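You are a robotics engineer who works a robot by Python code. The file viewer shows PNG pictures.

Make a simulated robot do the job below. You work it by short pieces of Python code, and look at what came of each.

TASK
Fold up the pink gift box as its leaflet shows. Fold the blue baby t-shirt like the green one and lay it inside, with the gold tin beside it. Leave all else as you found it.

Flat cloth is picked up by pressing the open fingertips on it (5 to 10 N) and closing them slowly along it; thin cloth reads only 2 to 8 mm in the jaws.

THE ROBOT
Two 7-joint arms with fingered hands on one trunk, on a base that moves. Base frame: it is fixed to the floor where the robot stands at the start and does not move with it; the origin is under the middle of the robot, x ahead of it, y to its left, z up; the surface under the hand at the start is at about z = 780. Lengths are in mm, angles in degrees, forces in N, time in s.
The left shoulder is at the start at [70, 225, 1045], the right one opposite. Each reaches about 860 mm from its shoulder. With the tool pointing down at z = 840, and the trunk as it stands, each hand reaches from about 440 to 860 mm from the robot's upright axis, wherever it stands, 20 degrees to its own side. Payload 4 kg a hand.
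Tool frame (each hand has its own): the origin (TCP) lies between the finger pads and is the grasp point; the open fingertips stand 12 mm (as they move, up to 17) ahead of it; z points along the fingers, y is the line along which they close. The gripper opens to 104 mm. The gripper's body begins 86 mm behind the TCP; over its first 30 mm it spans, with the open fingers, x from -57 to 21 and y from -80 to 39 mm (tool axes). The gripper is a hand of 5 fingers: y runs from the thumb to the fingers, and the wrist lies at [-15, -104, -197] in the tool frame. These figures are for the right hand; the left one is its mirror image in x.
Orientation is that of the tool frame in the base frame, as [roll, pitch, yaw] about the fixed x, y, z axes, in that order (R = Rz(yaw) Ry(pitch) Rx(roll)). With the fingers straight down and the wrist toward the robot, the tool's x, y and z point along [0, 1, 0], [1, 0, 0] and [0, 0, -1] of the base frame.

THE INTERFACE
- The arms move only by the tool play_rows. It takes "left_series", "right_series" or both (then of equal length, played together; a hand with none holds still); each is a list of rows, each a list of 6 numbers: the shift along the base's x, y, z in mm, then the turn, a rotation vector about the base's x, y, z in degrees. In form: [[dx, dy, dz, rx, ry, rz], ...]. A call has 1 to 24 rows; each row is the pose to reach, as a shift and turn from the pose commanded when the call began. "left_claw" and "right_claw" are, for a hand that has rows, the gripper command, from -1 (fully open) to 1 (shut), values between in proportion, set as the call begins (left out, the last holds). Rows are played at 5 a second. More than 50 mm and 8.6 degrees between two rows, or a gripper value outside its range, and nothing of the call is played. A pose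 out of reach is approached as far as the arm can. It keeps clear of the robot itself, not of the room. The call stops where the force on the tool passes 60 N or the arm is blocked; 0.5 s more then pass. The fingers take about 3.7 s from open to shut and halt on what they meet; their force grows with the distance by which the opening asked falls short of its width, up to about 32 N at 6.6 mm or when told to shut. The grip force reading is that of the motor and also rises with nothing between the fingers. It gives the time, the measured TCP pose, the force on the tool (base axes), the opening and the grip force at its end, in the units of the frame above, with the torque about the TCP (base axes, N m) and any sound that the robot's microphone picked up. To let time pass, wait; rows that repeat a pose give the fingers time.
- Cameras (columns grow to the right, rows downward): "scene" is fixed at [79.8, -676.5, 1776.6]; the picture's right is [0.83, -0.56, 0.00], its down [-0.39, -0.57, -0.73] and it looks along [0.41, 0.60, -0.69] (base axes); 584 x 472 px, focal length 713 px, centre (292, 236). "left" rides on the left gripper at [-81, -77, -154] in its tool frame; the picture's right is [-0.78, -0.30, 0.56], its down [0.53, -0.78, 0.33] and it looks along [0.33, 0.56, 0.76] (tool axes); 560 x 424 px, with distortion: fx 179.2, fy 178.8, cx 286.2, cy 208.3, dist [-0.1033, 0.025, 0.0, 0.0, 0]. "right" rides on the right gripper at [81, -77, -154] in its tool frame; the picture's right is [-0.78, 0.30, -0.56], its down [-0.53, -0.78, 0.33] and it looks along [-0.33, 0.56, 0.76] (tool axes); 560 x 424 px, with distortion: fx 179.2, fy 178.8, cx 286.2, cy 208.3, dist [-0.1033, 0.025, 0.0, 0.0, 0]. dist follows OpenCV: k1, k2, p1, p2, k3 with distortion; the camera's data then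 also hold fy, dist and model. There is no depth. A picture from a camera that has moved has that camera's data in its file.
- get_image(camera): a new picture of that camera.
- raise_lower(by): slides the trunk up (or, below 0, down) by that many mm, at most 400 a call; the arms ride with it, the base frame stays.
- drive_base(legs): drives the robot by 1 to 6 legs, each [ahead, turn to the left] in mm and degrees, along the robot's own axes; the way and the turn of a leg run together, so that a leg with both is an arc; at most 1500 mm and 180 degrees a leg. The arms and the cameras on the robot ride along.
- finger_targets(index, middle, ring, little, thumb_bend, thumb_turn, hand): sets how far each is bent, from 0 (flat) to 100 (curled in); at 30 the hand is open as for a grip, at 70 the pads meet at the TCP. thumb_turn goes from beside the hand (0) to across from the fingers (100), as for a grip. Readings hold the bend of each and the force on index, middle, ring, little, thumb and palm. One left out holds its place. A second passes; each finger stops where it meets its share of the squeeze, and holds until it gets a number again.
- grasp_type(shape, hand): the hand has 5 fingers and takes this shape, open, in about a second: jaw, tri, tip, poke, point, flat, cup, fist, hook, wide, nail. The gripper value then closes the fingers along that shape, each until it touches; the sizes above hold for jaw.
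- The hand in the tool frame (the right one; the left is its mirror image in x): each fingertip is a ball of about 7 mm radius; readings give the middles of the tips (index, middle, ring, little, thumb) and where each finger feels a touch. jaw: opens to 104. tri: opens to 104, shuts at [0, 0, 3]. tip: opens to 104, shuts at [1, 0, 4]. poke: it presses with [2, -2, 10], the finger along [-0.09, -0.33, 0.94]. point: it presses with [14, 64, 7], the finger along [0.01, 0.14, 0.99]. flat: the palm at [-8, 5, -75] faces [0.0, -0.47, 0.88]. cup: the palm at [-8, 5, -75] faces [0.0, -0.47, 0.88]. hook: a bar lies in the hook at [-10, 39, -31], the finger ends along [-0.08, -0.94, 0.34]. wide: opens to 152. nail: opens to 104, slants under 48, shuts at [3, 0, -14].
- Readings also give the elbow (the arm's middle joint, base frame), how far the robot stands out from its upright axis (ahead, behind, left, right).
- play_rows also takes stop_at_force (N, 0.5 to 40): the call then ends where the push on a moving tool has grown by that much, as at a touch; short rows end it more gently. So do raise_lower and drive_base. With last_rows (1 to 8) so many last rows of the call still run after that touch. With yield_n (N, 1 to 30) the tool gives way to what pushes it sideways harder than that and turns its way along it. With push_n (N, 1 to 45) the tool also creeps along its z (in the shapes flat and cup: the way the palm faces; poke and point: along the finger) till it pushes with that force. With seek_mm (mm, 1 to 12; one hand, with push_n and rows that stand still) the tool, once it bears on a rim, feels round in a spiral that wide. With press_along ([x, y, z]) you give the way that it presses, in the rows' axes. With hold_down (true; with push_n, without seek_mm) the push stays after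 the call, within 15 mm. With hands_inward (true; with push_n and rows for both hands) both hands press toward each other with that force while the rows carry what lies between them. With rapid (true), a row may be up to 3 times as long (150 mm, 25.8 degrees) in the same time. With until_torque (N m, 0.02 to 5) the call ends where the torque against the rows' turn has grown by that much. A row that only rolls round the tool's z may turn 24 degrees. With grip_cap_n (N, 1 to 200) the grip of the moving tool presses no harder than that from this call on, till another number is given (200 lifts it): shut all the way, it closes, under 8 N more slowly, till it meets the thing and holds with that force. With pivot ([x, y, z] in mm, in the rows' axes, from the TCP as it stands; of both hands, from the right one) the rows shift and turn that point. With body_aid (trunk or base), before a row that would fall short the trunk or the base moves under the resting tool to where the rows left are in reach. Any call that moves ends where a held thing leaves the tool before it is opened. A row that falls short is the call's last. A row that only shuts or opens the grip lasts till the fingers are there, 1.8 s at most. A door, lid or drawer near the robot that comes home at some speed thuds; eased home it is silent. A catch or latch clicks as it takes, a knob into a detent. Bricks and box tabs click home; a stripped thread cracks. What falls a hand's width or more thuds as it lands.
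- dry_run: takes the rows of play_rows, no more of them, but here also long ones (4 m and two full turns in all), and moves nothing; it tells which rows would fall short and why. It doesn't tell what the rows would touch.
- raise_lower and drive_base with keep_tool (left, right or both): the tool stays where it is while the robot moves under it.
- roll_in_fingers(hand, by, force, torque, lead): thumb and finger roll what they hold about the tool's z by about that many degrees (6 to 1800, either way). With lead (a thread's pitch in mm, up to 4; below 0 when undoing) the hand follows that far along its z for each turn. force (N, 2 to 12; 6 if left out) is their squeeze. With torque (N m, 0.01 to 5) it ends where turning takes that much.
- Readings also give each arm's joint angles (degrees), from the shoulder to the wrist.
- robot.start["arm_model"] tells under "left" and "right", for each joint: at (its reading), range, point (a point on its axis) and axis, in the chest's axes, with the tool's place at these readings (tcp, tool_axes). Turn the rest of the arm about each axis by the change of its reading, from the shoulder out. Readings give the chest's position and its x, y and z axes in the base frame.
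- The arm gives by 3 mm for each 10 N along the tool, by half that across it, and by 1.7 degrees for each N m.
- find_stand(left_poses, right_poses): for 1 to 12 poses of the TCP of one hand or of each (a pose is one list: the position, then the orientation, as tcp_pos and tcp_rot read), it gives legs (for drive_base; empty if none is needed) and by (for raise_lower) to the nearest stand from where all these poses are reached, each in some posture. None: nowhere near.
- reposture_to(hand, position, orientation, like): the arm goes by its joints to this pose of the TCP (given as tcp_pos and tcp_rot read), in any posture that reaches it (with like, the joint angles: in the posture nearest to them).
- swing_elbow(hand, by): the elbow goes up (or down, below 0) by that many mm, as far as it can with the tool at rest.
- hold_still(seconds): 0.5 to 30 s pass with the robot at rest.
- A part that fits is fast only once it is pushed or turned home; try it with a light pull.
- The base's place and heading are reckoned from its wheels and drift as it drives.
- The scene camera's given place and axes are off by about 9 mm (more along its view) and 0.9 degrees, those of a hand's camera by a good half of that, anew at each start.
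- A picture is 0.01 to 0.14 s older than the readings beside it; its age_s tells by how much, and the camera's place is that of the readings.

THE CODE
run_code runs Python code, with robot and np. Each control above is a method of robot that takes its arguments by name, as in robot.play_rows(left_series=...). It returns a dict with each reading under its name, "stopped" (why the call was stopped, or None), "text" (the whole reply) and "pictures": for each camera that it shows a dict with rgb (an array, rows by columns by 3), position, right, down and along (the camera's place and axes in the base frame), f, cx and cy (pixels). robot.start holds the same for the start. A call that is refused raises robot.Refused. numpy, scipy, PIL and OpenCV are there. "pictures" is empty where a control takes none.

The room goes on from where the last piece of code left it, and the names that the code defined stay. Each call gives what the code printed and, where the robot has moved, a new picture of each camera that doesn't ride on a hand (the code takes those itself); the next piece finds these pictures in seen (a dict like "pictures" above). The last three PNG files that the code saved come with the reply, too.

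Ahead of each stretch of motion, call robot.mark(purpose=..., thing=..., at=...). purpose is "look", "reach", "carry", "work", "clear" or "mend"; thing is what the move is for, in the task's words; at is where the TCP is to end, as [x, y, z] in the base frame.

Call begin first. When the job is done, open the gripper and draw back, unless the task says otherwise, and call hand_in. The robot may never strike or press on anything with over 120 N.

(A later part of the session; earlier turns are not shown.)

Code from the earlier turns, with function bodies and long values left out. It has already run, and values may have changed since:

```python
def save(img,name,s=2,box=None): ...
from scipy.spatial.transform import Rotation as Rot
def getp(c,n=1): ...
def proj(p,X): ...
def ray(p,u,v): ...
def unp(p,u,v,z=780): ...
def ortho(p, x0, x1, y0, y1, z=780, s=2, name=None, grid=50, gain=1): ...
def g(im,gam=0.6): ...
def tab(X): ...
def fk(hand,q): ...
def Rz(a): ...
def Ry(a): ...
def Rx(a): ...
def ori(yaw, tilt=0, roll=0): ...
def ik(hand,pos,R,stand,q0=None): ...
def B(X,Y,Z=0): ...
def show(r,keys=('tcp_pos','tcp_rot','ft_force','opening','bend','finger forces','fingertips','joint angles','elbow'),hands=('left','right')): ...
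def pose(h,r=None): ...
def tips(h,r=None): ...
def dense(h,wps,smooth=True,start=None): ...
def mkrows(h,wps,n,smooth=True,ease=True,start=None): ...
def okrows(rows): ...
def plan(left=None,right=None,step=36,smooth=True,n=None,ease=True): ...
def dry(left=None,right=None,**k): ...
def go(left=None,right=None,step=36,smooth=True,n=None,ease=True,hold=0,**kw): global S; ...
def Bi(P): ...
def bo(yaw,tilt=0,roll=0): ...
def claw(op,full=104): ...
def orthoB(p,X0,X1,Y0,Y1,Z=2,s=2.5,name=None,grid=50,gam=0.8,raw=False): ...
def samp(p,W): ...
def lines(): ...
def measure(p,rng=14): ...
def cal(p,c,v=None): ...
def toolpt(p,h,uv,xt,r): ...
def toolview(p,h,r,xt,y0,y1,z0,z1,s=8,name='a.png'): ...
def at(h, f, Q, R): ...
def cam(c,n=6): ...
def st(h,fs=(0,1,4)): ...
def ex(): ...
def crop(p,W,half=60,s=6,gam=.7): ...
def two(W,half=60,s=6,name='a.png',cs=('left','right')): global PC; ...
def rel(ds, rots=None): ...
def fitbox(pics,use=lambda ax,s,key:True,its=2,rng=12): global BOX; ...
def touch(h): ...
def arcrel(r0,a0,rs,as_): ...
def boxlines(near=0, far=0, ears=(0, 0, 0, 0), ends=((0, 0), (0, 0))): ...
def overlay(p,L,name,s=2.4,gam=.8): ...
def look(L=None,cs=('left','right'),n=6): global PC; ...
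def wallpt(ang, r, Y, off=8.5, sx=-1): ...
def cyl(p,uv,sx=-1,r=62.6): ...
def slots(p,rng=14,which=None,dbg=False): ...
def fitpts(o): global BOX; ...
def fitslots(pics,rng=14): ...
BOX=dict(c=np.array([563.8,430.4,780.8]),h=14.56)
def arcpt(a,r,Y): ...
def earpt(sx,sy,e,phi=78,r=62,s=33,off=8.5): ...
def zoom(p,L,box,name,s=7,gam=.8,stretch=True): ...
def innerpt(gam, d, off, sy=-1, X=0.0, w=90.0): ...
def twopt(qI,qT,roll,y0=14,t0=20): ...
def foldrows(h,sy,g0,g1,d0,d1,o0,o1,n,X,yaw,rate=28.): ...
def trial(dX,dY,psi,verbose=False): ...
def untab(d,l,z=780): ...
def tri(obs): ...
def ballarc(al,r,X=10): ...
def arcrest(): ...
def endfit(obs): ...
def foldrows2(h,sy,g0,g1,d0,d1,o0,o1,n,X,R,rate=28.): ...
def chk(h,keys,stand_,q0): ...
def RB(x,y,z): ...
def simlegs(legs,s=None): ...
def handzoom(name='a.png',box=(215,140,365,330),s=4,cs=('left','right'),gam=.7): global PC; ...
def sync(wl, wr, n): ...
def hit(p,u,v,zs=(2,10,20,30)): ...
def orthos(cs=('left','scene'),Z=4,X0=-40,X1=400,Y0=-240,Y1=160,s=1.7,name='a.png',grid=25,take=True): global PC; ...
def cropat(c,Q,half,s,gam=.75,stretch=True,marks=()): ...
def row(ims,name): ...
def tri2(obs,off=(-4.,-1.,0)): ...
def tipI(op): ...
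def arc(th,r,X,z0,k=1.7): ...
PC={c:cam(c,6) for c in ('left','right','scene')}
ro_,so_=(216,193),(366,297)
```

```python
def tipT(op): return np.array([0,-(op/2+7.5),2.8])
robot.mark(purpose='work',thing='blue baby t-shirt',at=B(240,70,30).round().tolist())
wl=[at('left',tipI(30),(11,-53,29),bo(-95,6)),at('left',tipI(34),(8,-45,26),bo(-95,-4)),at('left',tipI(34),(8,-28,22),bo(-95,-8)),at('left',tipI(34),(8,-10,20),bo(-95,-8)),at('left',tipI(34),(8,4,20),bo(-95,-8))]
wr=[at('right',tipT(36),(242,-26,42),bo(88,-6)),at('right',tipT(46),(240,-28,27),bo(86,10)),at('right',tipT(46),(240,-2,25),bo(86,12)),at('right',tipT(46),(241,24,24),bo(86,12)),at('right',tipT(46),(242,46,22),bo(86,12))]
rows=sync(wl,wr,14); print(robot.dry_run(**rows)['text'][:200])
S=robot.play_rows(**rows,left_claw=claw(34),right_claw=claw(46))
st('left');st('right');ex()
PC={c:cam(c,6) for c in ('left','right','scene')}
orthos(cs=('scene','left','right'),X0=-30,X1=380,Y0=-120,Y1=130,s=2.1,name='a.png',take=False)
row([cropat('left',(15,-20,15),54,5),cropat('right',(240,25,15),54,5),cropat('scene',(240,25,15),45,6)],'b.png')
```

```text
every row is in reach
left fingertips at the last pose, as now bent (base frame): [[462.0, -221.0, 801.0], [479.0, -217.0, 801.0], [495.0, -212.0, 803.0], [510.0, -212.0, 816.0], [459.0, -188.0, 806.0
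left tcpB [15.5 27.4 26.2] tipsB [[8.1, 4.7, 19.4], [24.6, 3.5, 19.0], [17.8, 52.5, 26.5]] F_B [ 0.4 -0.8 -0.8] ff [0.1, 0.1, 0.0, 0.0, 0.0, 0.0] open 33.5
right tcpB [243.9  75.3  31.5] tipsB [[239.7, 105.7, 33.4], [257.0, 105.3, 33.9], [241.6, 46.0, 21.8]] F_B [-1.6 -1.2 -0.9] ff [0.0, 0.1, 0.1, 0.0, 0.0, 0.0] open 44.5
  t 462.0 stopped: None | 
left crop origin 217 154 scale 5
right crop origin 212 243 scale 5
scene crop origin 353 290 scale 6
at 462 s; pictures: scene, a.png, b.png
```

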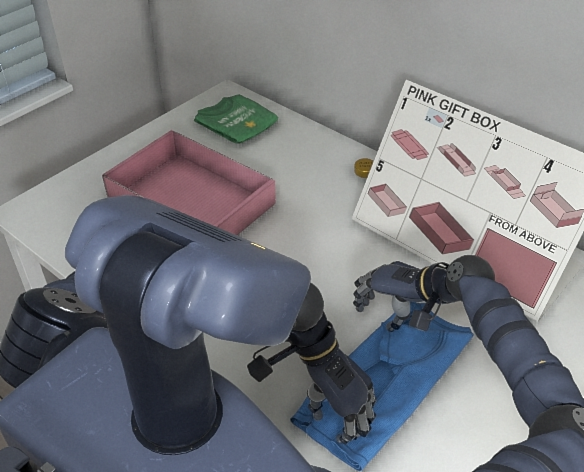

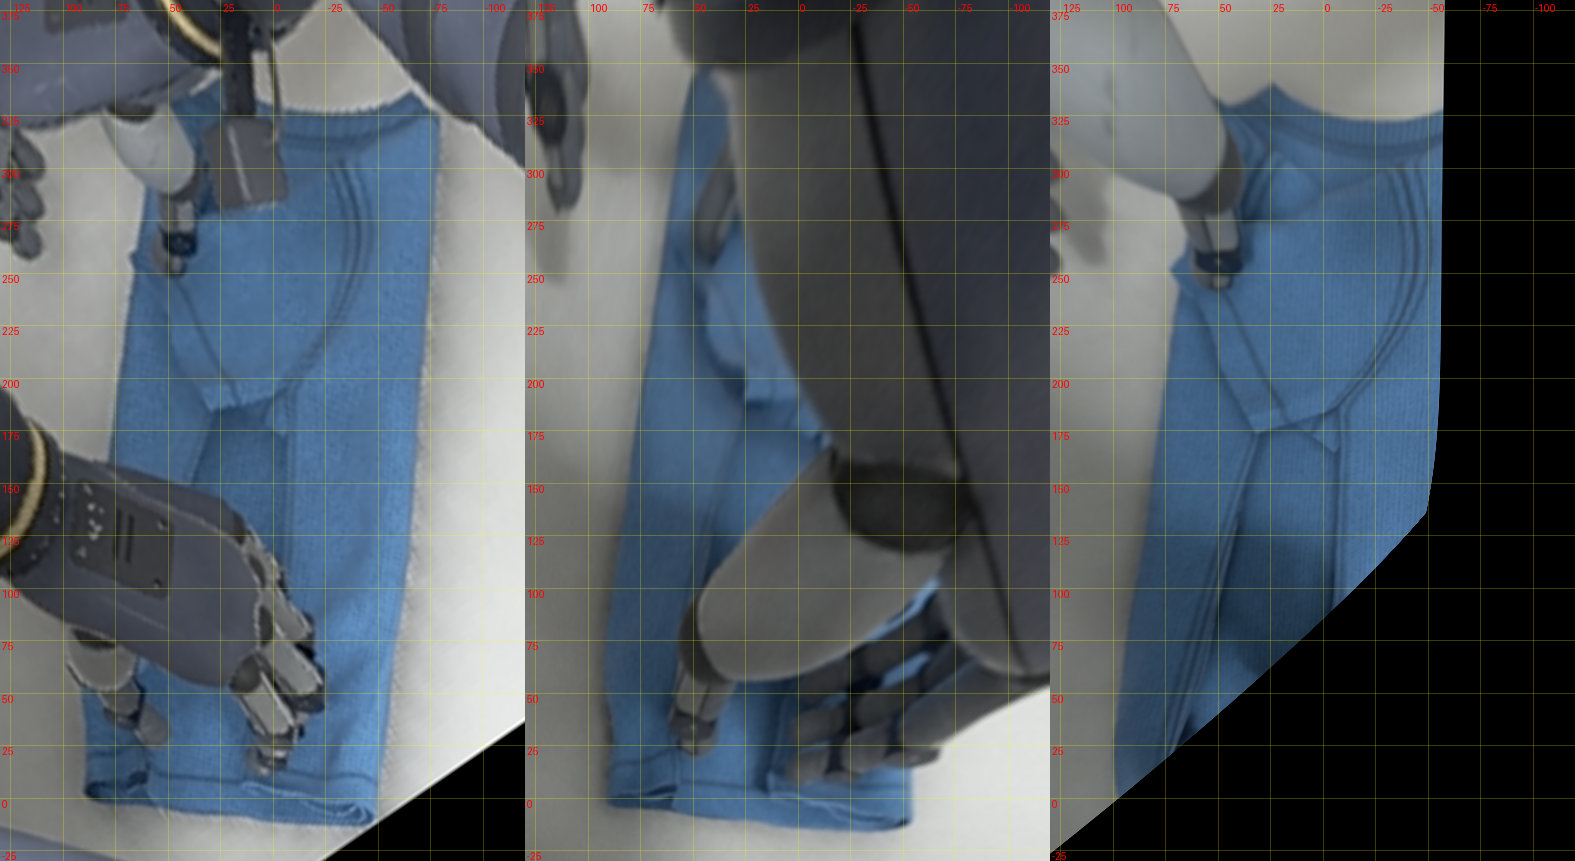

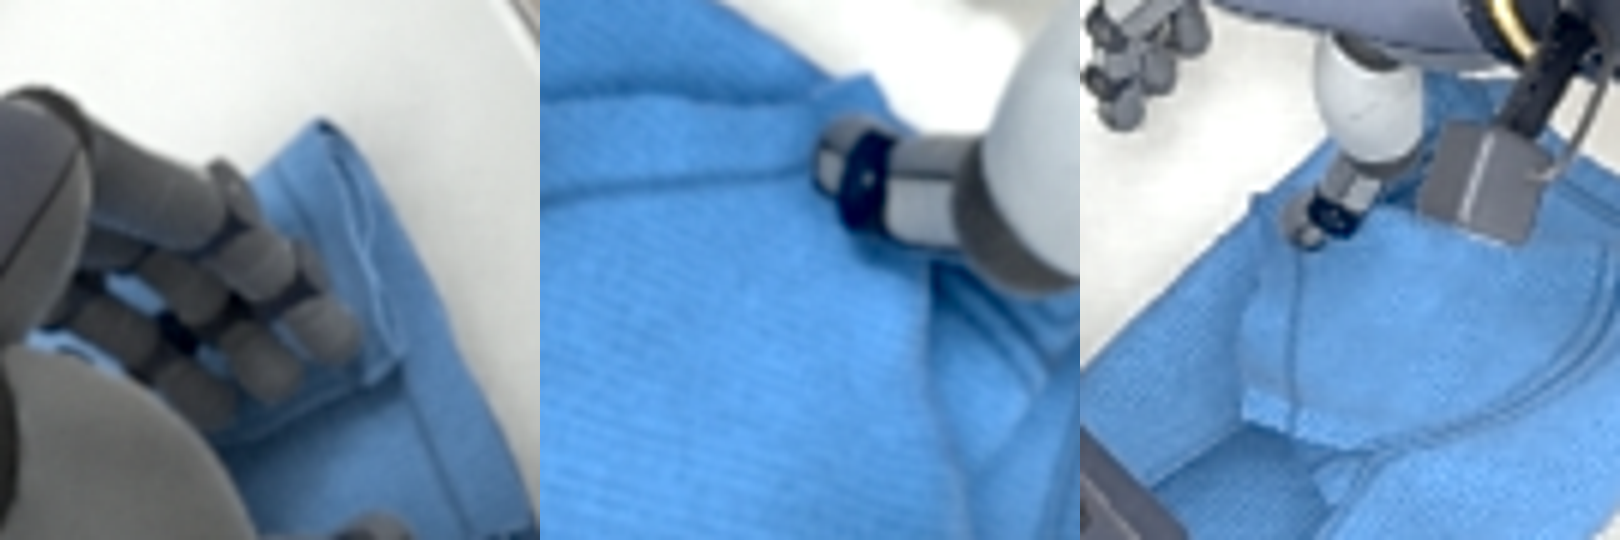

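```python
SH0=dict(BOX)
pg=cam('scene',16)
cg=untab(920,405)
BOX.update({'c':np.array(cg,float),'h':18.3})
im=orthoB(pg,-130,130,-130,130,Z=15,s=3.4,grid=25)
PC['scene']=pg
i2=cropat('scene',(0,0,10),55,8,stretch=False)
row([im,i2],'a.png')
BOX.update(SH0)
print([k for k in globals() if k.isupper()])
```

```text
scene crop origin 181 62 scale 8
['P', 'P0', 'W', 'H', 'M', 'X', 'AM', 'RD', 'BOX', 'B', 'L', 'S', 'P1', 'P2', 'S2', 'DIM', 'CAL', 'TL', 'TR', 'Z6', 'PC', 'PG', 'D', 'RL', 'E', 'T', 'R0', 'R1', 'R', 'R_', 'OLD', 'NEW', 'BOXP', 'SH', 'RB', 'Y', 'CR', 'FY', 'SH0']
at 462 s; pictures: a.png
```

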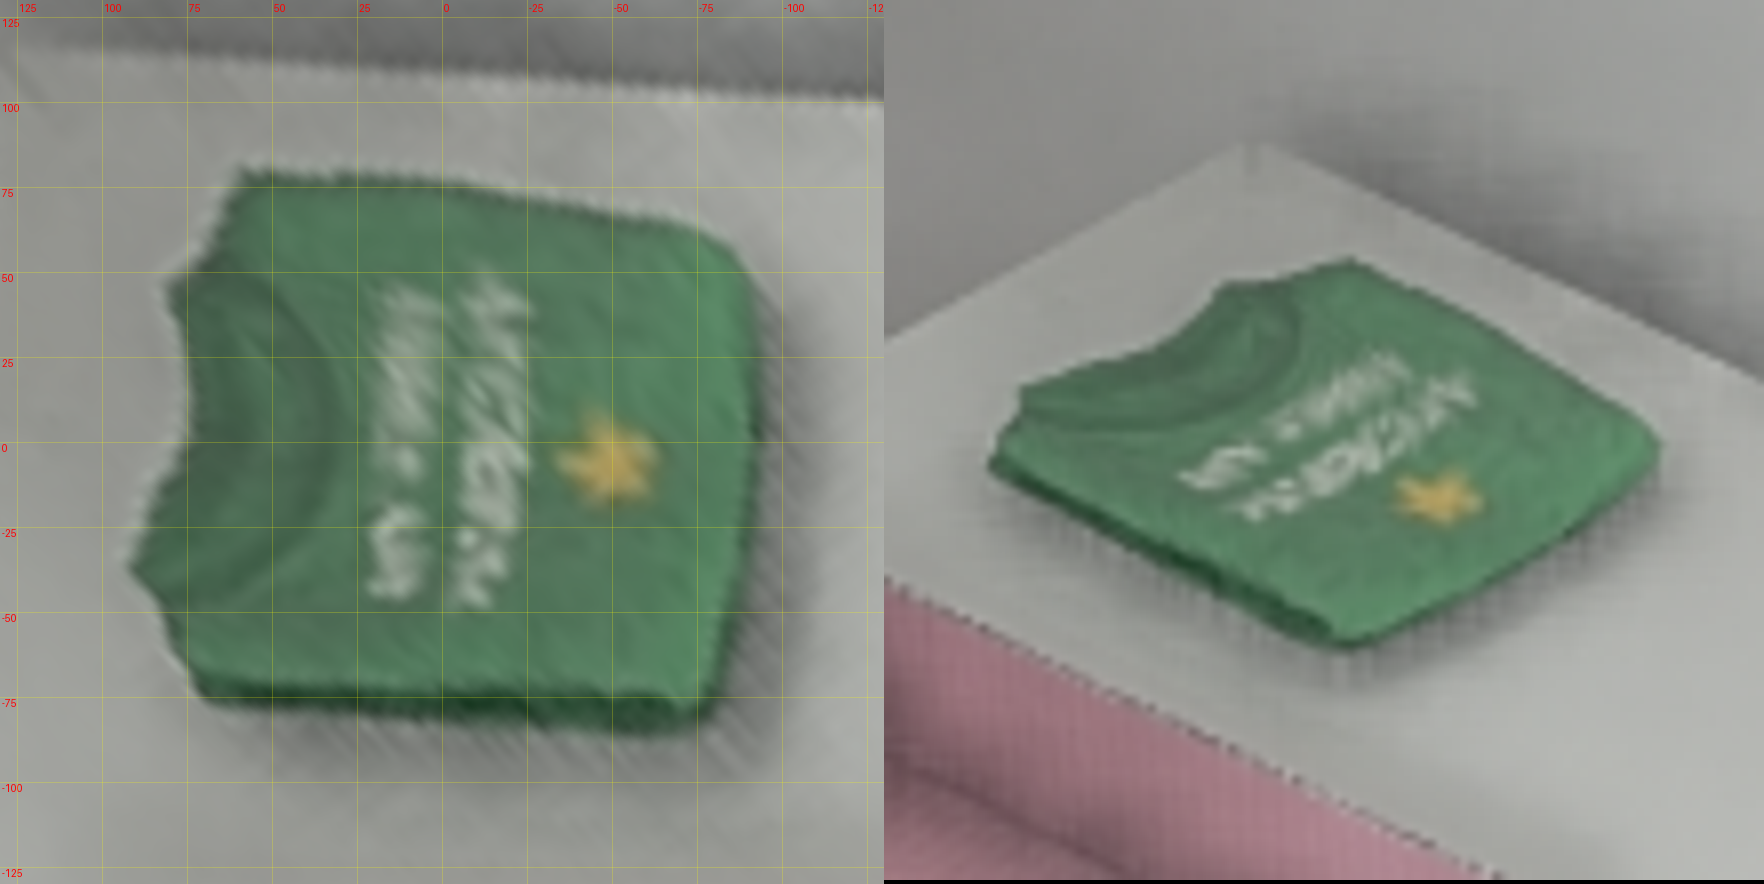

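```python
SH2={'c':B(-7,19,0),'h':15.5}
BOX.update(SH2)
print(Bi(pose('left')[0]).round(),Bi(pose('right')[0]).round(),Bi(np.array([142.6,-334,780])).round())
for r_ in (5,-5): print(r_,(Rz(BOX['h']).T@bo(-28,0,r_)).round(2)[:,2])
def HL(t=0,y=28,r=5): return bo(-y,t,-r)
def HR(t=0,y=28,r=5): return bo(y,t,r)
print((Rz(BOX['h']).T@HL()).round(2)[:,2],(Rz(BOX['h']).T@HR()).round(2)[:,2])
for zc in (1133,1190):
  for h,Hf,sg in (('left',HL,1),('right',HR,-1)):
    keys=[('hov',B(32,50*sg,60),Hf()),('pin',B(32,50*sg,13),Hf()),('shut',B(10,60*sg,13),Hf()),('up',B(60,60*sg,100),Hf()),('apex',B(143,60*sg,133),Hf(-5)),('end',B(260,58*sg,36),Hf(-15)),('brush',B(335,45*sg,40),Hf(8))]
    print(zc,h,chk(h,keys,(143.7,-334.1,18.3,zc),S[h+'_joint angles']))
```

```text
[22. 11. 26.] [244.  80.  31.] [-322.  -28.    0.]
5 [ 0.04  0.08 -1.  ]
-5 [-0.04 -0.08 -1.  ]
[-0.04 -0.08 -1.  ] [-0.04  0.08 -1.  ]
1133 left hov:e2 m3(j4) r252 ez932 | pin:e0 m7(j4) r271 ez921 | shut:e1 m3(j4) r252 ez933 | up:e0 m4(j4) r260 ez965 | apex:e0 m23(j4) r352 ez991 | end:e0 m36(j6) r512 ez982 | brush:e0 m45(j2) r518 ez960
1133 right hov:e1 m3(j4) r252 ez910 | pin:e0 m7(j4) r272 ez901 | shut:e0 m3(j4) r252 ez900 | up:e0 m4(j4) r257 ez934 | apex:e0 m20(j6) r344 ez965 | end:e0 m32(j6) r503 ez963 | brush:e0 m45(j2) r506 ez944
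1190 left hov:e0 m8(j4) r276 ez942 | pin:e0 m14(j4) r305 ez937 | shut:e0 m10(j4) r288 ez943 | up:e0 m8(j4) r278 ez959 | apex:e0 m25(j4) r359 ez981 | end:e0 m37(j6) r527 ez990 | brush:e0 m40(j2) r536 ez973
1190 right hov:e0 m8(j4) r278 ez950 | pin:e0 m14(j4) r306 ez943 | shut:e0 m10(j4) r289 ez945 | up:e0 m8(j4) r275 ez970 | apex:e0 m23(j4) r352 ez998 | end:e0 m39(j6) r517 ez1000 | brush:e0 m43(j2) r524 ez982
at 462 s; pictures: none, as the robot has not moved
```

```python
robot.mark(purpose='reach',thing='blue baby t-shirt',at=B(32,50,19).round().tolist())
S=robot.raise_lower(by=60)
st('left');st('right');print(S['chest position'])
wl=[(B(32,60,78),bo(-55,-3,-3)),(B(34,54,58),HL())]
wr=[(B(130,-40,88),bo(58,4,3)),(B(34,-54,58),HR())]
for y,r,Yg in ((28,5,50),(25,5,50),(28,8,50),(28,5,54)):
    rows=sync([wl[0],(B(34,54,58),HL(0,y,r)),(B(32,Yg,16),HL(0,y,r))],[wr[0],(B(34,-54,58),HR(0,y,r)),(B(32,-Yg,16),HR(0,y,r))],12)
    print(y,r,Yg,robot.dry_run(**rows)['text'][:420].split('left fingertips')[0])
orthos(cs=('scene','left','right'),X0=-30,X1=380,Y0=-120,Y1=130,s=2.1,name='a.png')
```

```text
left tcpB [21.6 10.8 85.7] tipsB [[16.3, -12.5, 78.9], [32.8, -12.1, 78.5], [21.5, 36.0, 86.0]] F_B [-0.3  1.  -1.5] ff [0.0, 0.0, 0.0, 0.0, 0.1, 0.1] open 33.5
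right tcpB [244.6  80.1  89.9] tipsB [[237.6, 109.8, 91.8], [254.9, 111.2, 92.2], [245.1, 50.6, 80.2]] F_B [-0.1 -1.2 -1.4] ff [0.0, 0.0, 0.0, 0.1, 0.0, 0.0] open 44.5
[143.9, -334.1, 1192.0]
28 5 50 every row is in reach

25 5 50 every row is in reach

28 8 50 every row is in reach

28 5 54 every row is in reach
at 463 s; pictures: scene, a.png
```

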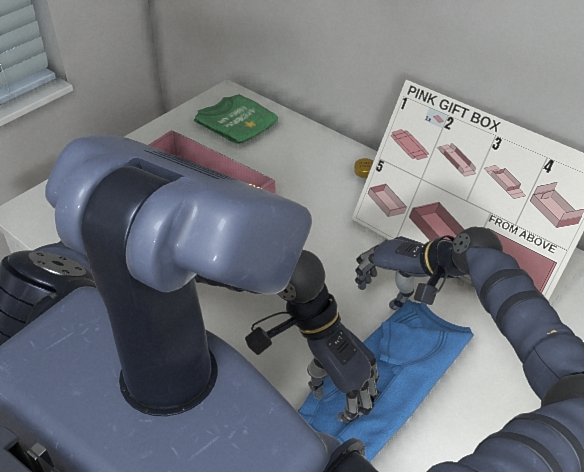

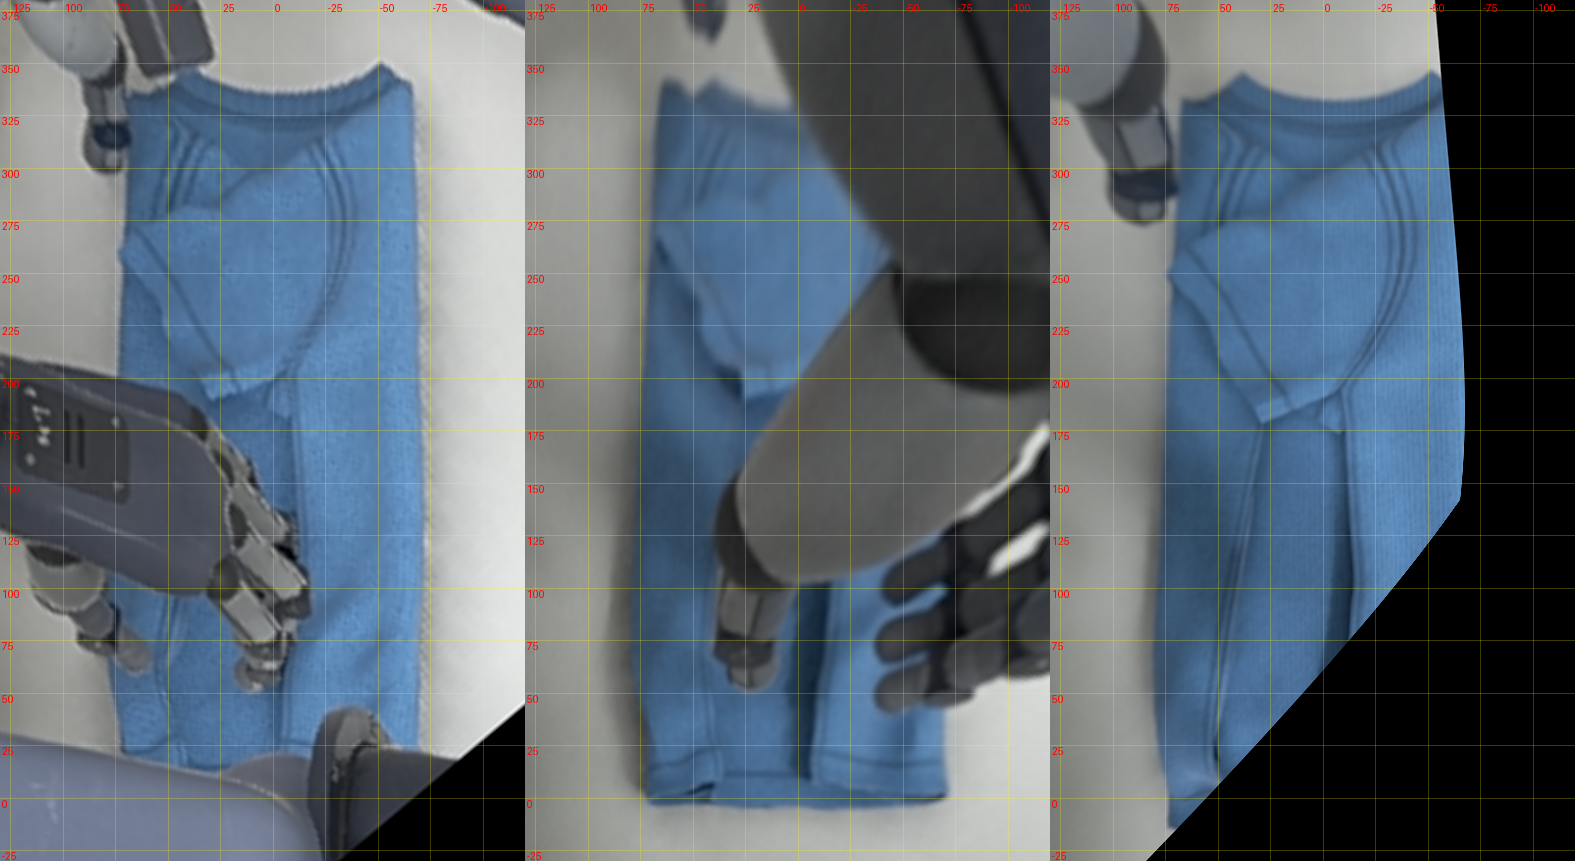

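```python
for y,r,Yg in ((28,5,20),(28,5,36),(28,5,43),(20,5,52),(15,5,54),(20,3,50),(10,5,54)):
    rows=sync([wl[0],(B(34,60,58),HL(0,y,r)),(B(32,Yg,16),HL(0,y,r))],[wr[0],(B(34,-60,58),HR(0,y,r)),(B(32,-Yg,16),HR(0,y,r))],12)
    print(y,r,Yg,robot.dry_run(**rows)['text'][:330].split('left fingertips')[0].strip())
```

```text
28 5 20 every row is in reach
28 5 36 every row is in reach
28 5 43 every row is in reach
20 5 52 every row is in reach
15 5 54 every row is in reach
20 3 50 every row is in reach
10 5 54 every row is in reach
at 463 s; pictures: scene
```

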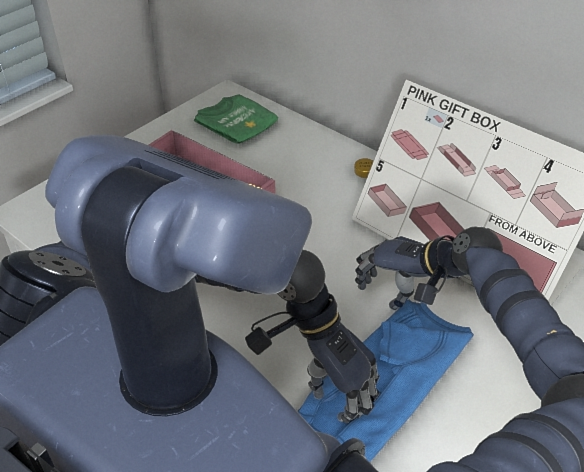

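```python
def HL(t=0,y=32,r=6): return bo(-y,t,-r)
def HR(t=0,y=32,r=6): return bo(y,t,r)
wl=[(B(32,62,76),bo(-56,-2,-3)),(B(30,56,46),HL(-2))]
wr=[(B(130,-42,88),bo(60,4,3)),(B(30,-54,46),HR(-2))]
S=robot.play_rows(**sync(wl,wr,11),left_claw=claw(44),right_claw=claw(44))
st('left',(0,1,2,4));st('right',(0,1,2,4));ex();print(S['left_joint angles'],S['right_joint angles'])
orthos(cs=('left','right'),X0=-40,X1=140,Y0=-110,Y1=110,s=3.8,name='a.png',grid=10)
print(np.linalg.norm(np.array(PC['left']['position'])-PC['right']['position']))
```

```text
left tcpB [30.3 55.6 46.4] tipsB [[50.9, 34.6, 42.3], [59.8, 49.8, 40.1], [68.8, 62.8, 41.4], [6.0, 71.0, 44.1]] F_B [-0.7  1.   0.1] ff [0.1, 0.0, 0.0, 0.0, 0.0, 0.0] open 42.5
right tcpB [ 29.3 -53.8  47.6] tipsB [[50.5, -33.1, 43.5], [60.4, -46.7, 41.7], [68.7, -61.2, 44.3], [3.0, -69.6, 46.1]] F_B [ 1.2 -0.9  0.4] ff [0.0, 0.0, 0.0, 0.1, 0.0, 0.0] open 44.5
  t 465.8 stopped: None | 
[26.9, 43.8, -60.9, 133.4, 27.8, -71.3, 41.1] [54.4, 41.9, -93.0, 133.8, 21.5, -70.0, 70.8]
74.26069158806578
at 466 s; pictures: scene, a.png
```

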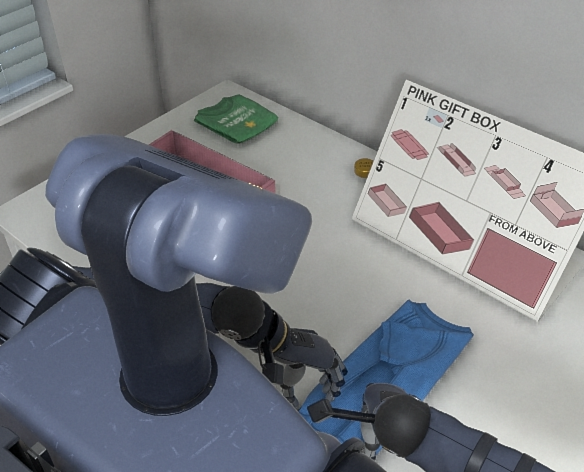

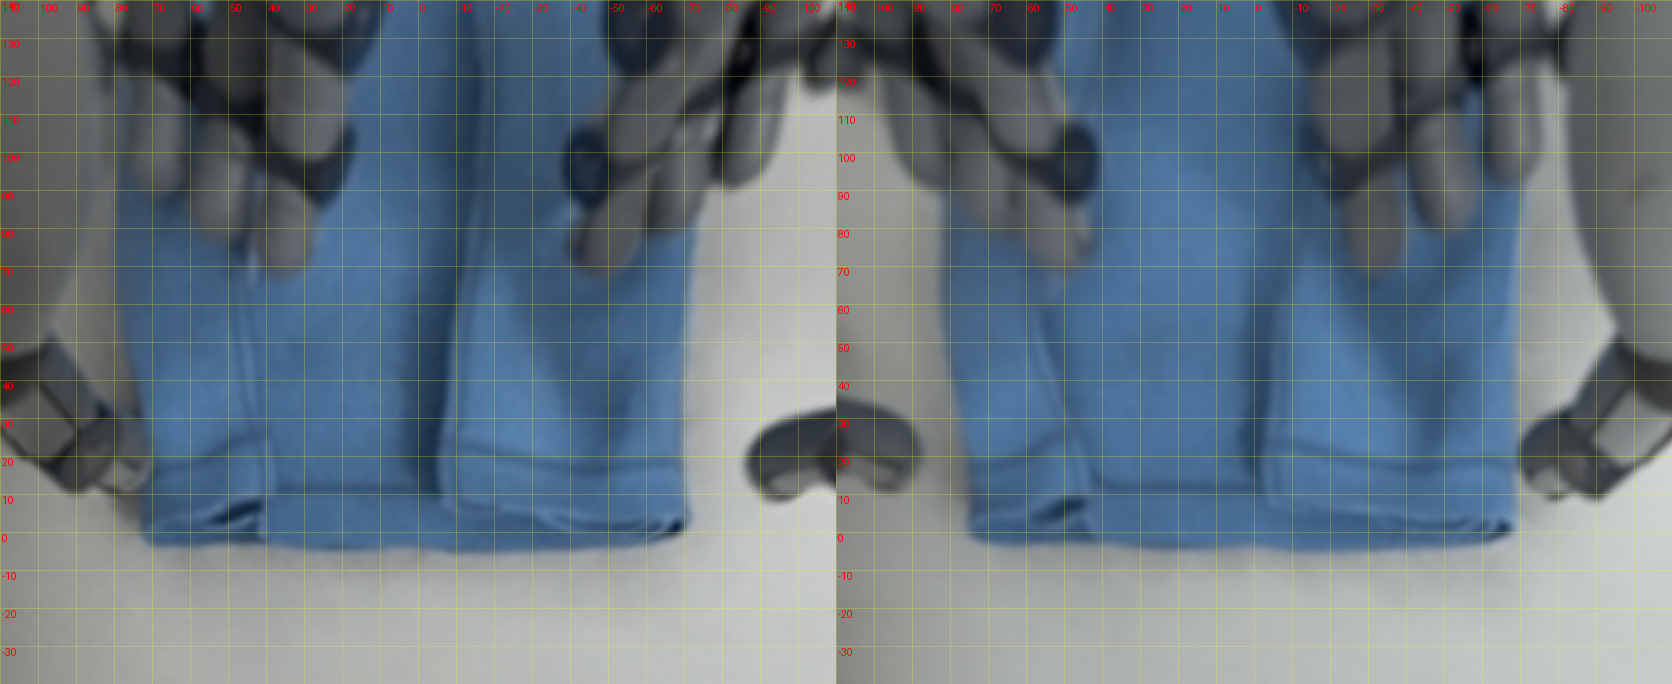

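```python
S=robot.play_rows(**sync([(B(30,50,30),HL(1.5,32,5)),(B(29.5,49,21),HL(1.5,32,5))],[(B(31,-46,30),HR(2,32,5)),(B(31,-45,21),HR(2,32,5))],4))
S=robot.play_rows(left_series=[[0]*6]*5,right_series=[[0]*6]*5,push_n=8)
st('left',(0,1,2,4));st('right',(0,1,2,4));ex()
f=np.clip(np.arange(1,12)/9,0,1)
S=robot.play_rows(left_series=rel([[-20*a,7*a,0] for a in f]),right_series=rel([[-21*a,-8*a,0] for a in f]),left_claw=1,right_claw=1,push_n=8,grip_cap_n=20)
st('left',(0,1,2,4));st('right',(0,1,2,4));ex()
orthos(cs=('left','right','scene'),X0=-40,X1=360,Y0=-110,Y1=110,s=2.2,name='a.png')
row([cropat('left',(15,45,15),54,5),cropat('right',(15,-45,15),54,5),cropat('left',(15,-45,15),45,6)],'b.png')
```

```text
left tcpB [29.2 48.  14.8] tipsB [[50.2, 27.1, 12.4], [58.8, 42.7, 10.3], [70.0, 56.0, 13.0], [3.3, 63.2, 11.3]] F_B [-1.2  2.2  6.5] ff [0.0, 0.0, 0.0, 0.0, 0.1, 0.1] open 42.2
right tcpB [ 31.4 -44.2  14.8] tipsB [[53.0, -23.6, 12.3], [61.9, -37.5, 10.5], [70.9, -51.8, 13.3], [5.2, -59.8, 11.6]] F_B [ 0.1 -2.   7.3] ff [0.1, 0.0, 0.0, 0.1, 0.1, 0.0] open 44.0
  t 468.6 stopped: None | 
left tcpB [ 9.5 53.7 14. ] tipsB [[9.1, 43.9, 9.8], [23.7, 56.8, 9.7], [26.8, 75.8, 11.4], [3.7, 58.3, 11.0]] F_B [ 0.3 -1.9  6.7] ff [0.1, 0.0, 0.1, 0.1, 0.0, 0.1] open 0.0
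right tcpB [ 10.9 -49.8  15. ] tipsB [[11.1, -41.5, 10.9], [25.7, -53.2, 11.3], [25.6, -72.5, 11.0], [1.9, -54.1, 12.5]] F_B [2.1 2.8 8.1] ff [0.0, 0.1, 0.0, 0.0, 0.0, 0.0] open 0.0
  t 471.2 stopped: None | 
left crop origin 230 177 scale 5
right crop origin 233 183 scale 5
left crop origin 284 116 scale 6
at 473 s; pictures: scene, a.png, b.png
```

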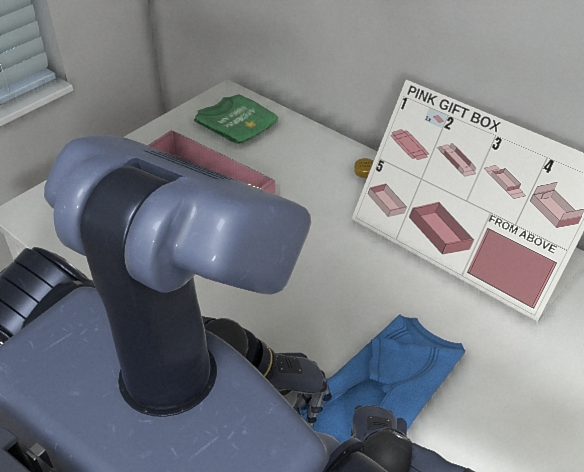

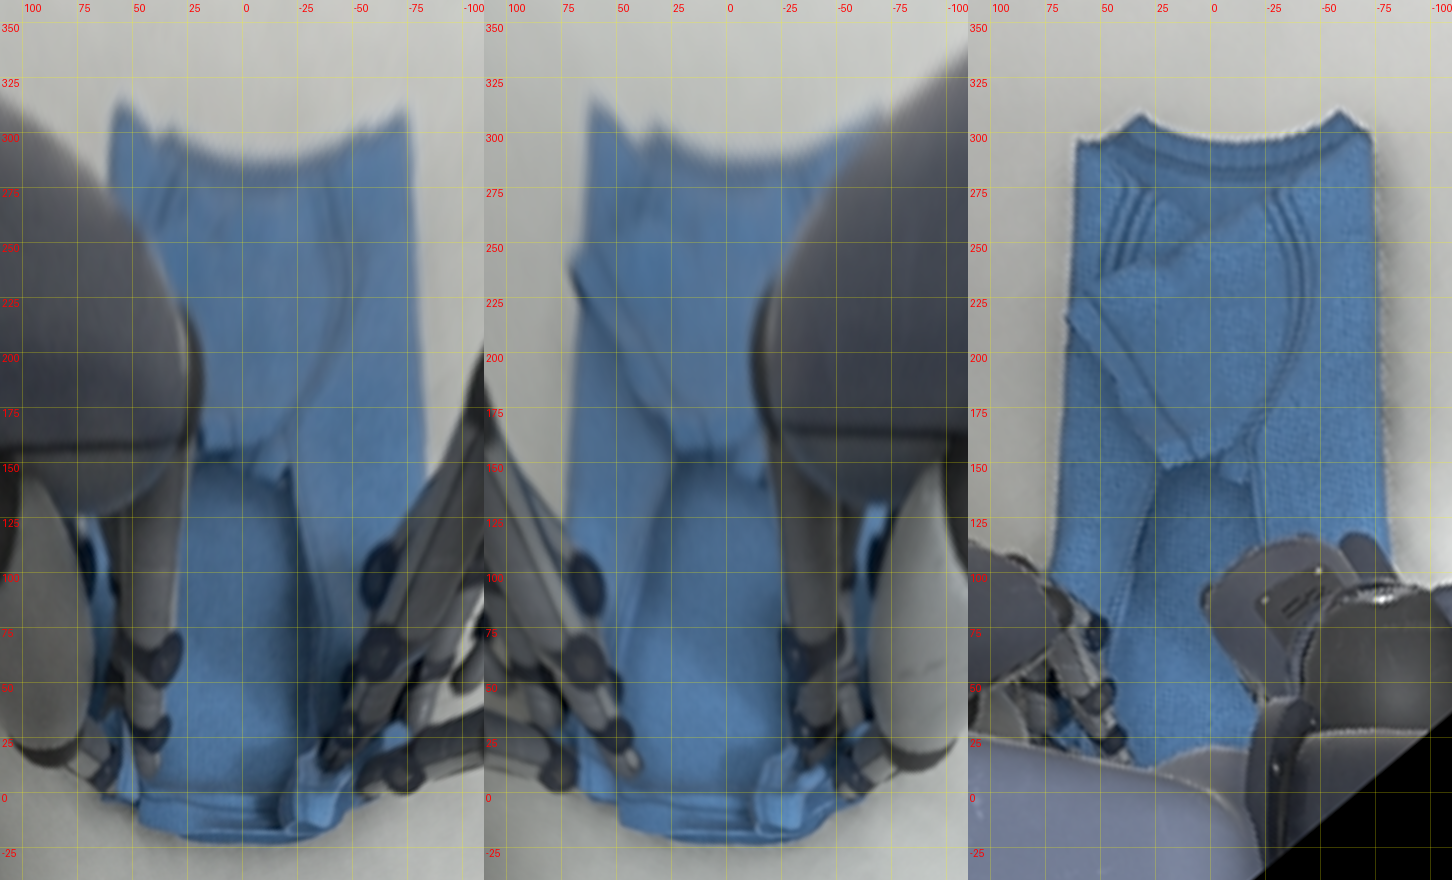

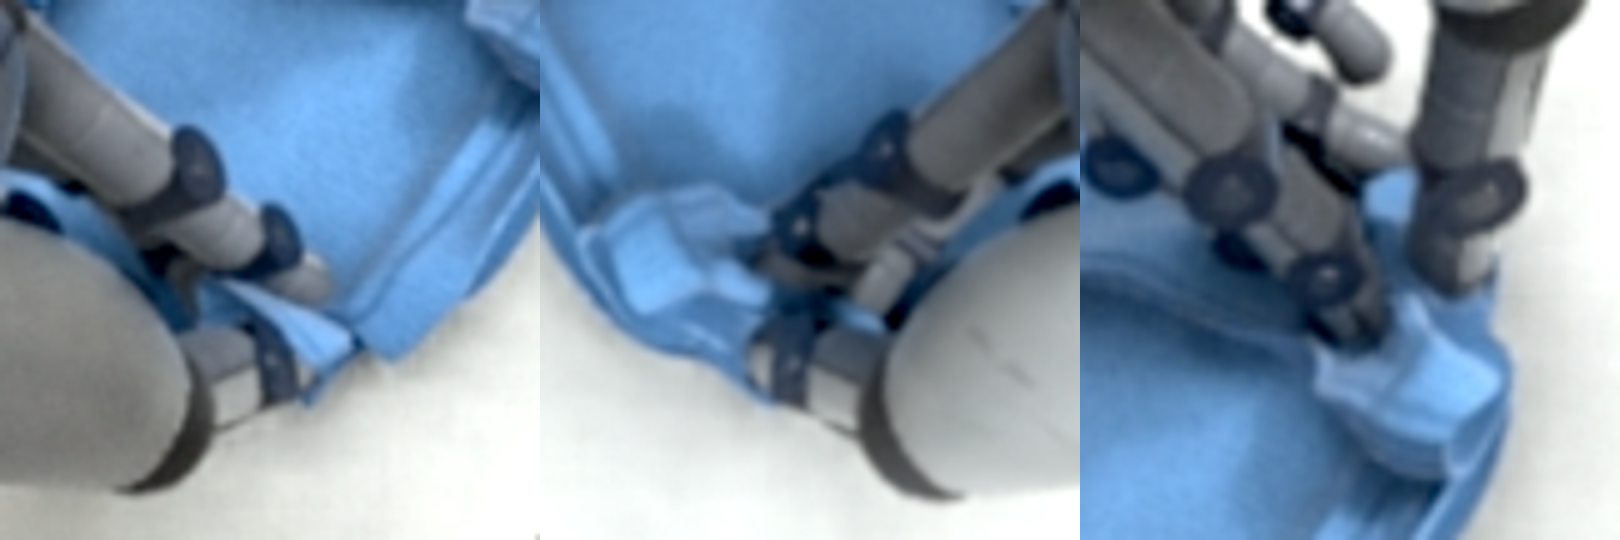

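```python
FX=127
def arcX(th,r,z0,k=1.75):
    c,s=np.cos(np.radians(th)),np.sin(np.radians(th)); q=(abs(c)**k+abs(s)**k)**(-1/k)
    return (FX-r*c*q,z0+(r+6-z0)*s*q)
def wp(th,r,z0,t,dy):
    X_,z_=arcX(th,r,z0); return (B(X_,54+dy,z_),HL(t,32,5)),(B(X_+1,-50+dy,z_),HR(t,32,5))
W_=[wp(25,117,14,1,-1),wp(50,117,14,0,-2),wp(75,118,14,-3,-4)]
robot.mark(purpose='work',thing='blue baby t-shirt',at=B(233,47,38).round().tolist())
S=robot.play_rows(**sync([a for a,b in W_],[b for a,b in W_],10))
st('left');st('right');ex()
PC={c:cam(c,6) for c in ('left','right','scene')}
row([cropat('left',(90,10,70),100,3,stretch=False),cropat('right',(90,-10,70),100,3,stretch=False),cropat('scene',(150,0,40),100,3,stretch=False)],'b.png')
orthos(cs=('left','right','scene'),X0=-40,X1=360,Y0=-110,Y1=110,s=2.2,name='a.png',take=False)
```

```text
left tcpB [ 96.5  51.2 115.2] tipsB [[95.7, 41.6, 110.5], [110.3, 53.1, 111.2], [91.4, 55.2, 112.1]] F_B [-0.9  0.4 -1.8] ff [0.0, 0.0, 0.1, 0.0, 0.0, 0.0] open 0.0
right tcpB [ 97.2 -55.8 113.5] tipsB [[97.0, -47.8, 108.9], [110.5, -61.0, 108.7], [88.1, -60.3, 112.0]] F_B [-0.4  0.3 -0.2] ff [0.0, 0.0, 0.0, 0.0, 0.1, 0.0] open 0.0
  t 475.9 stopped: None | 
left crop origin 222 121 scale 3
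right crop origin 145 119 scale 3
scene crop origin 282 270 scale 3
at 476 s; pictures: scene, b.png, a.png
```

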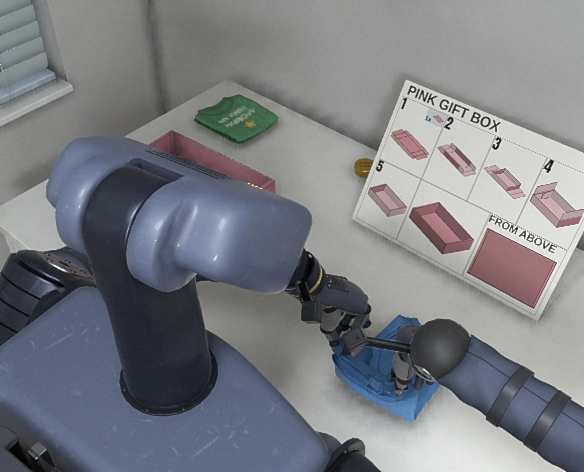

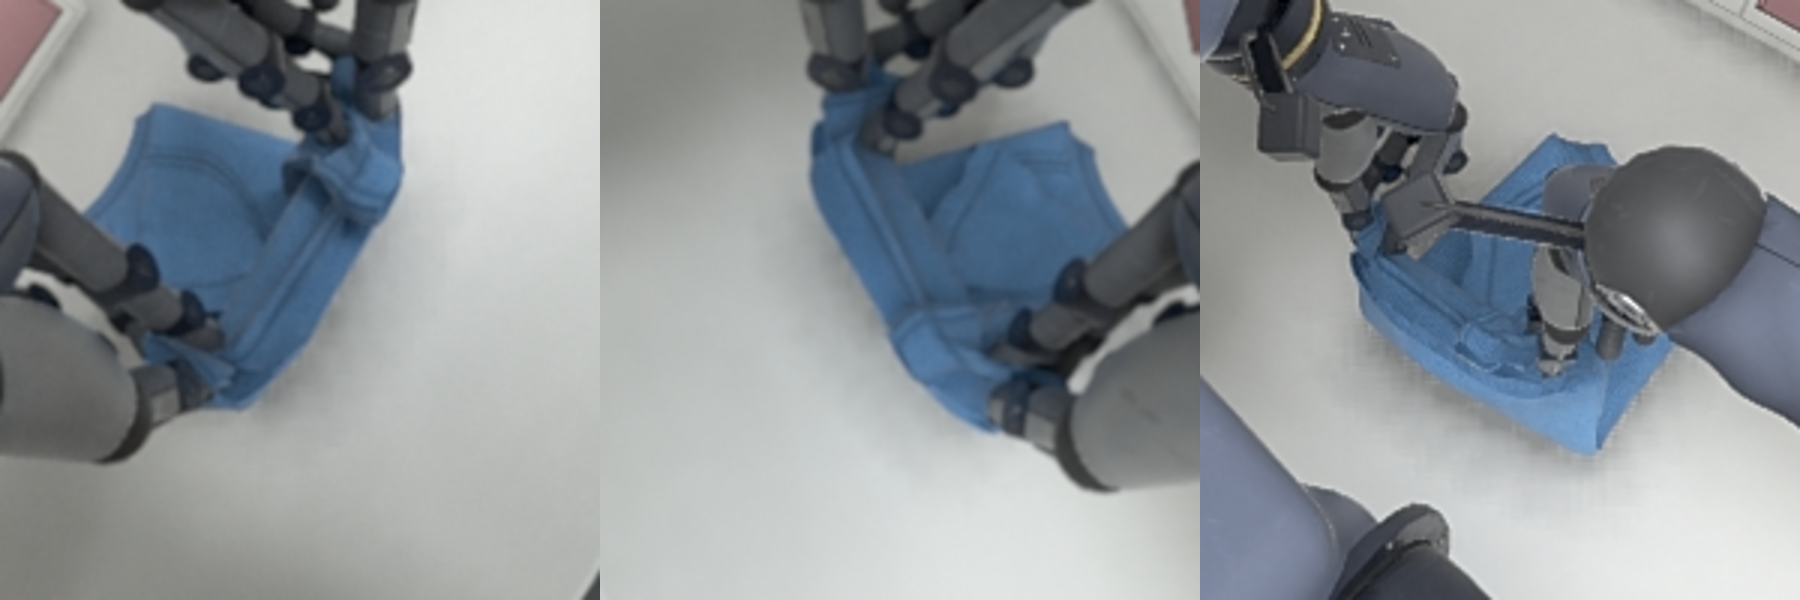

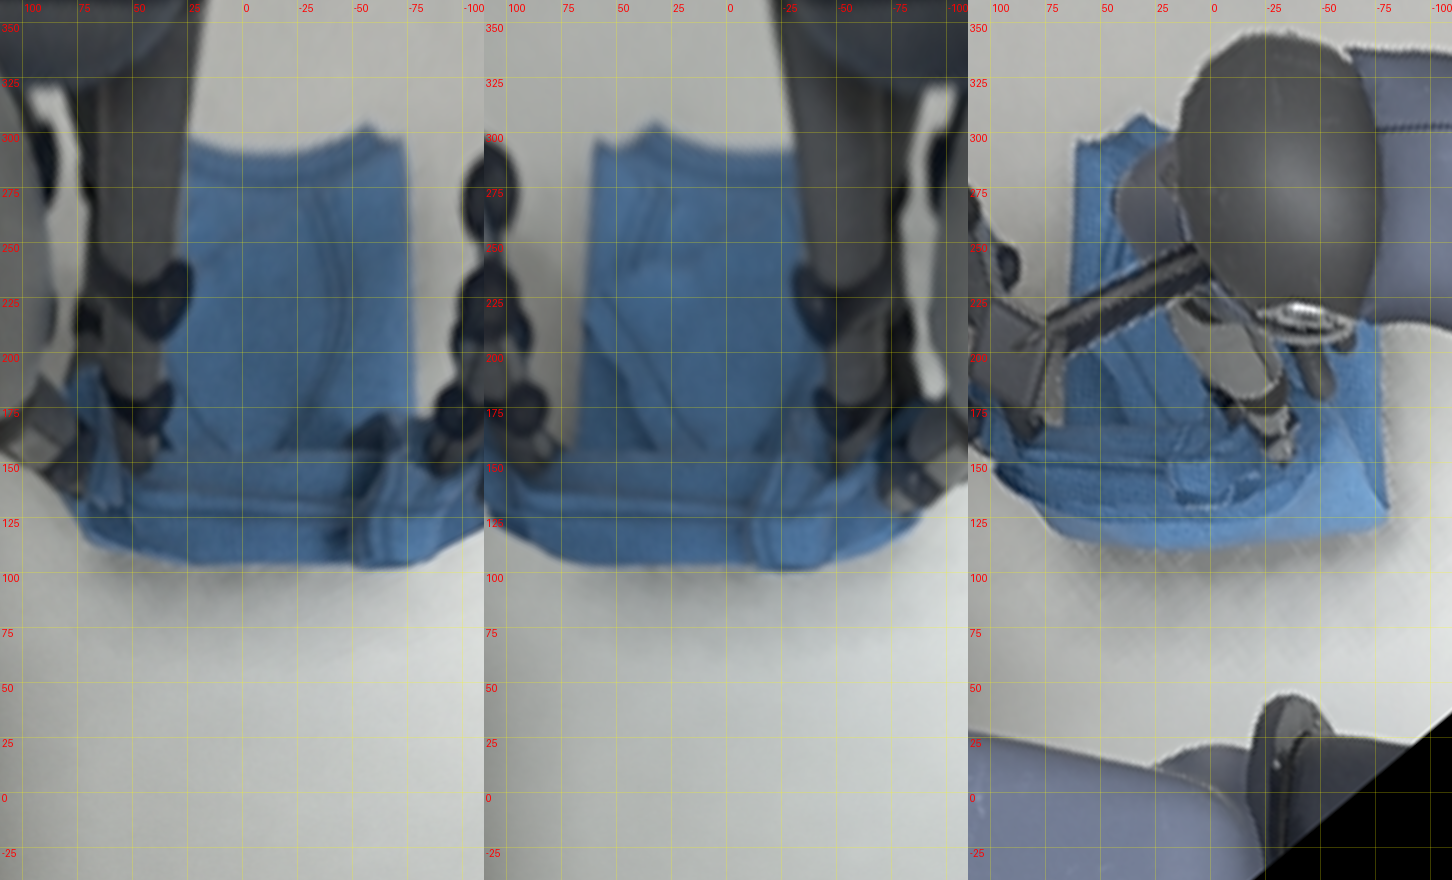

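```python
def lean(R,t):  # t>0: hand leans toward +X of the frame
    return Rot.from_rotvec(np.radians(t)*(Rz(BOX['h'])@[0,1,0])).as_matrix()@R
def wp2(X_,z_,t,dy): return (B(X_,54+dy,z_),lean(HL(0,32,5),t)),(B(X_+1,-50+dy,z_),lean(HR(0,32,5),t))
W_=[wp2(*arcX(98,118,22),6,-4),wp2(*arcX(122,114,24),11,-5),wp2(*arcX(148,110,28),15,-6),wp2(232,42,16,-6)]
S=robot.play_rows(**sync([a for a,b in W_],[b for a,b in W_],12))
st('left');st('right');ex()
PC={c:cam(c,6) for c in ('left','right','scene')}
row([cropat('left',(210,10,30),100,3,stretch=False),cropat('right',(210,-10,30),100,3,stretch=False),cropat('scene',(210,0,20),75,4,stretch=False)],'b.png')
orthos(cs=('left','right','scene'),X0=80,X1=340,Y0=-110,Y1=110,s=2.6,name='a.png',take=False,Z=15)
```

```text
left tcpB [232.4  48.4  41.1] tipsB [[230.7, 38.6, 37.0], [244.9, 50.1, 34.0], [226.6, 52.3, 39.1]] F_B [-1.1 -0.5  1.5] ff [0.0, 0.1, 0.0, 0.1, 0.1, 0.0] open 0.0
right tcpB [233.2 -56.2  41.4] tipsB [[232.1, -48.0, 37.2], [245.6, -62.3, 34.7], [223.9, -60.5, 41.8]] F_B [ 1.2 -2.1  1.9] ff [0.0, 0.0, 0.0, 0.0, 0.0, 0.0] open 0.0
  t 478.9 stopped: None | 
left crop origin 222 122 scale 3
right crop origin 141 118 scale 3
scene crop origin 327 280 scale 4
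at 479 s; pictures: scene, b.png, a.png
```

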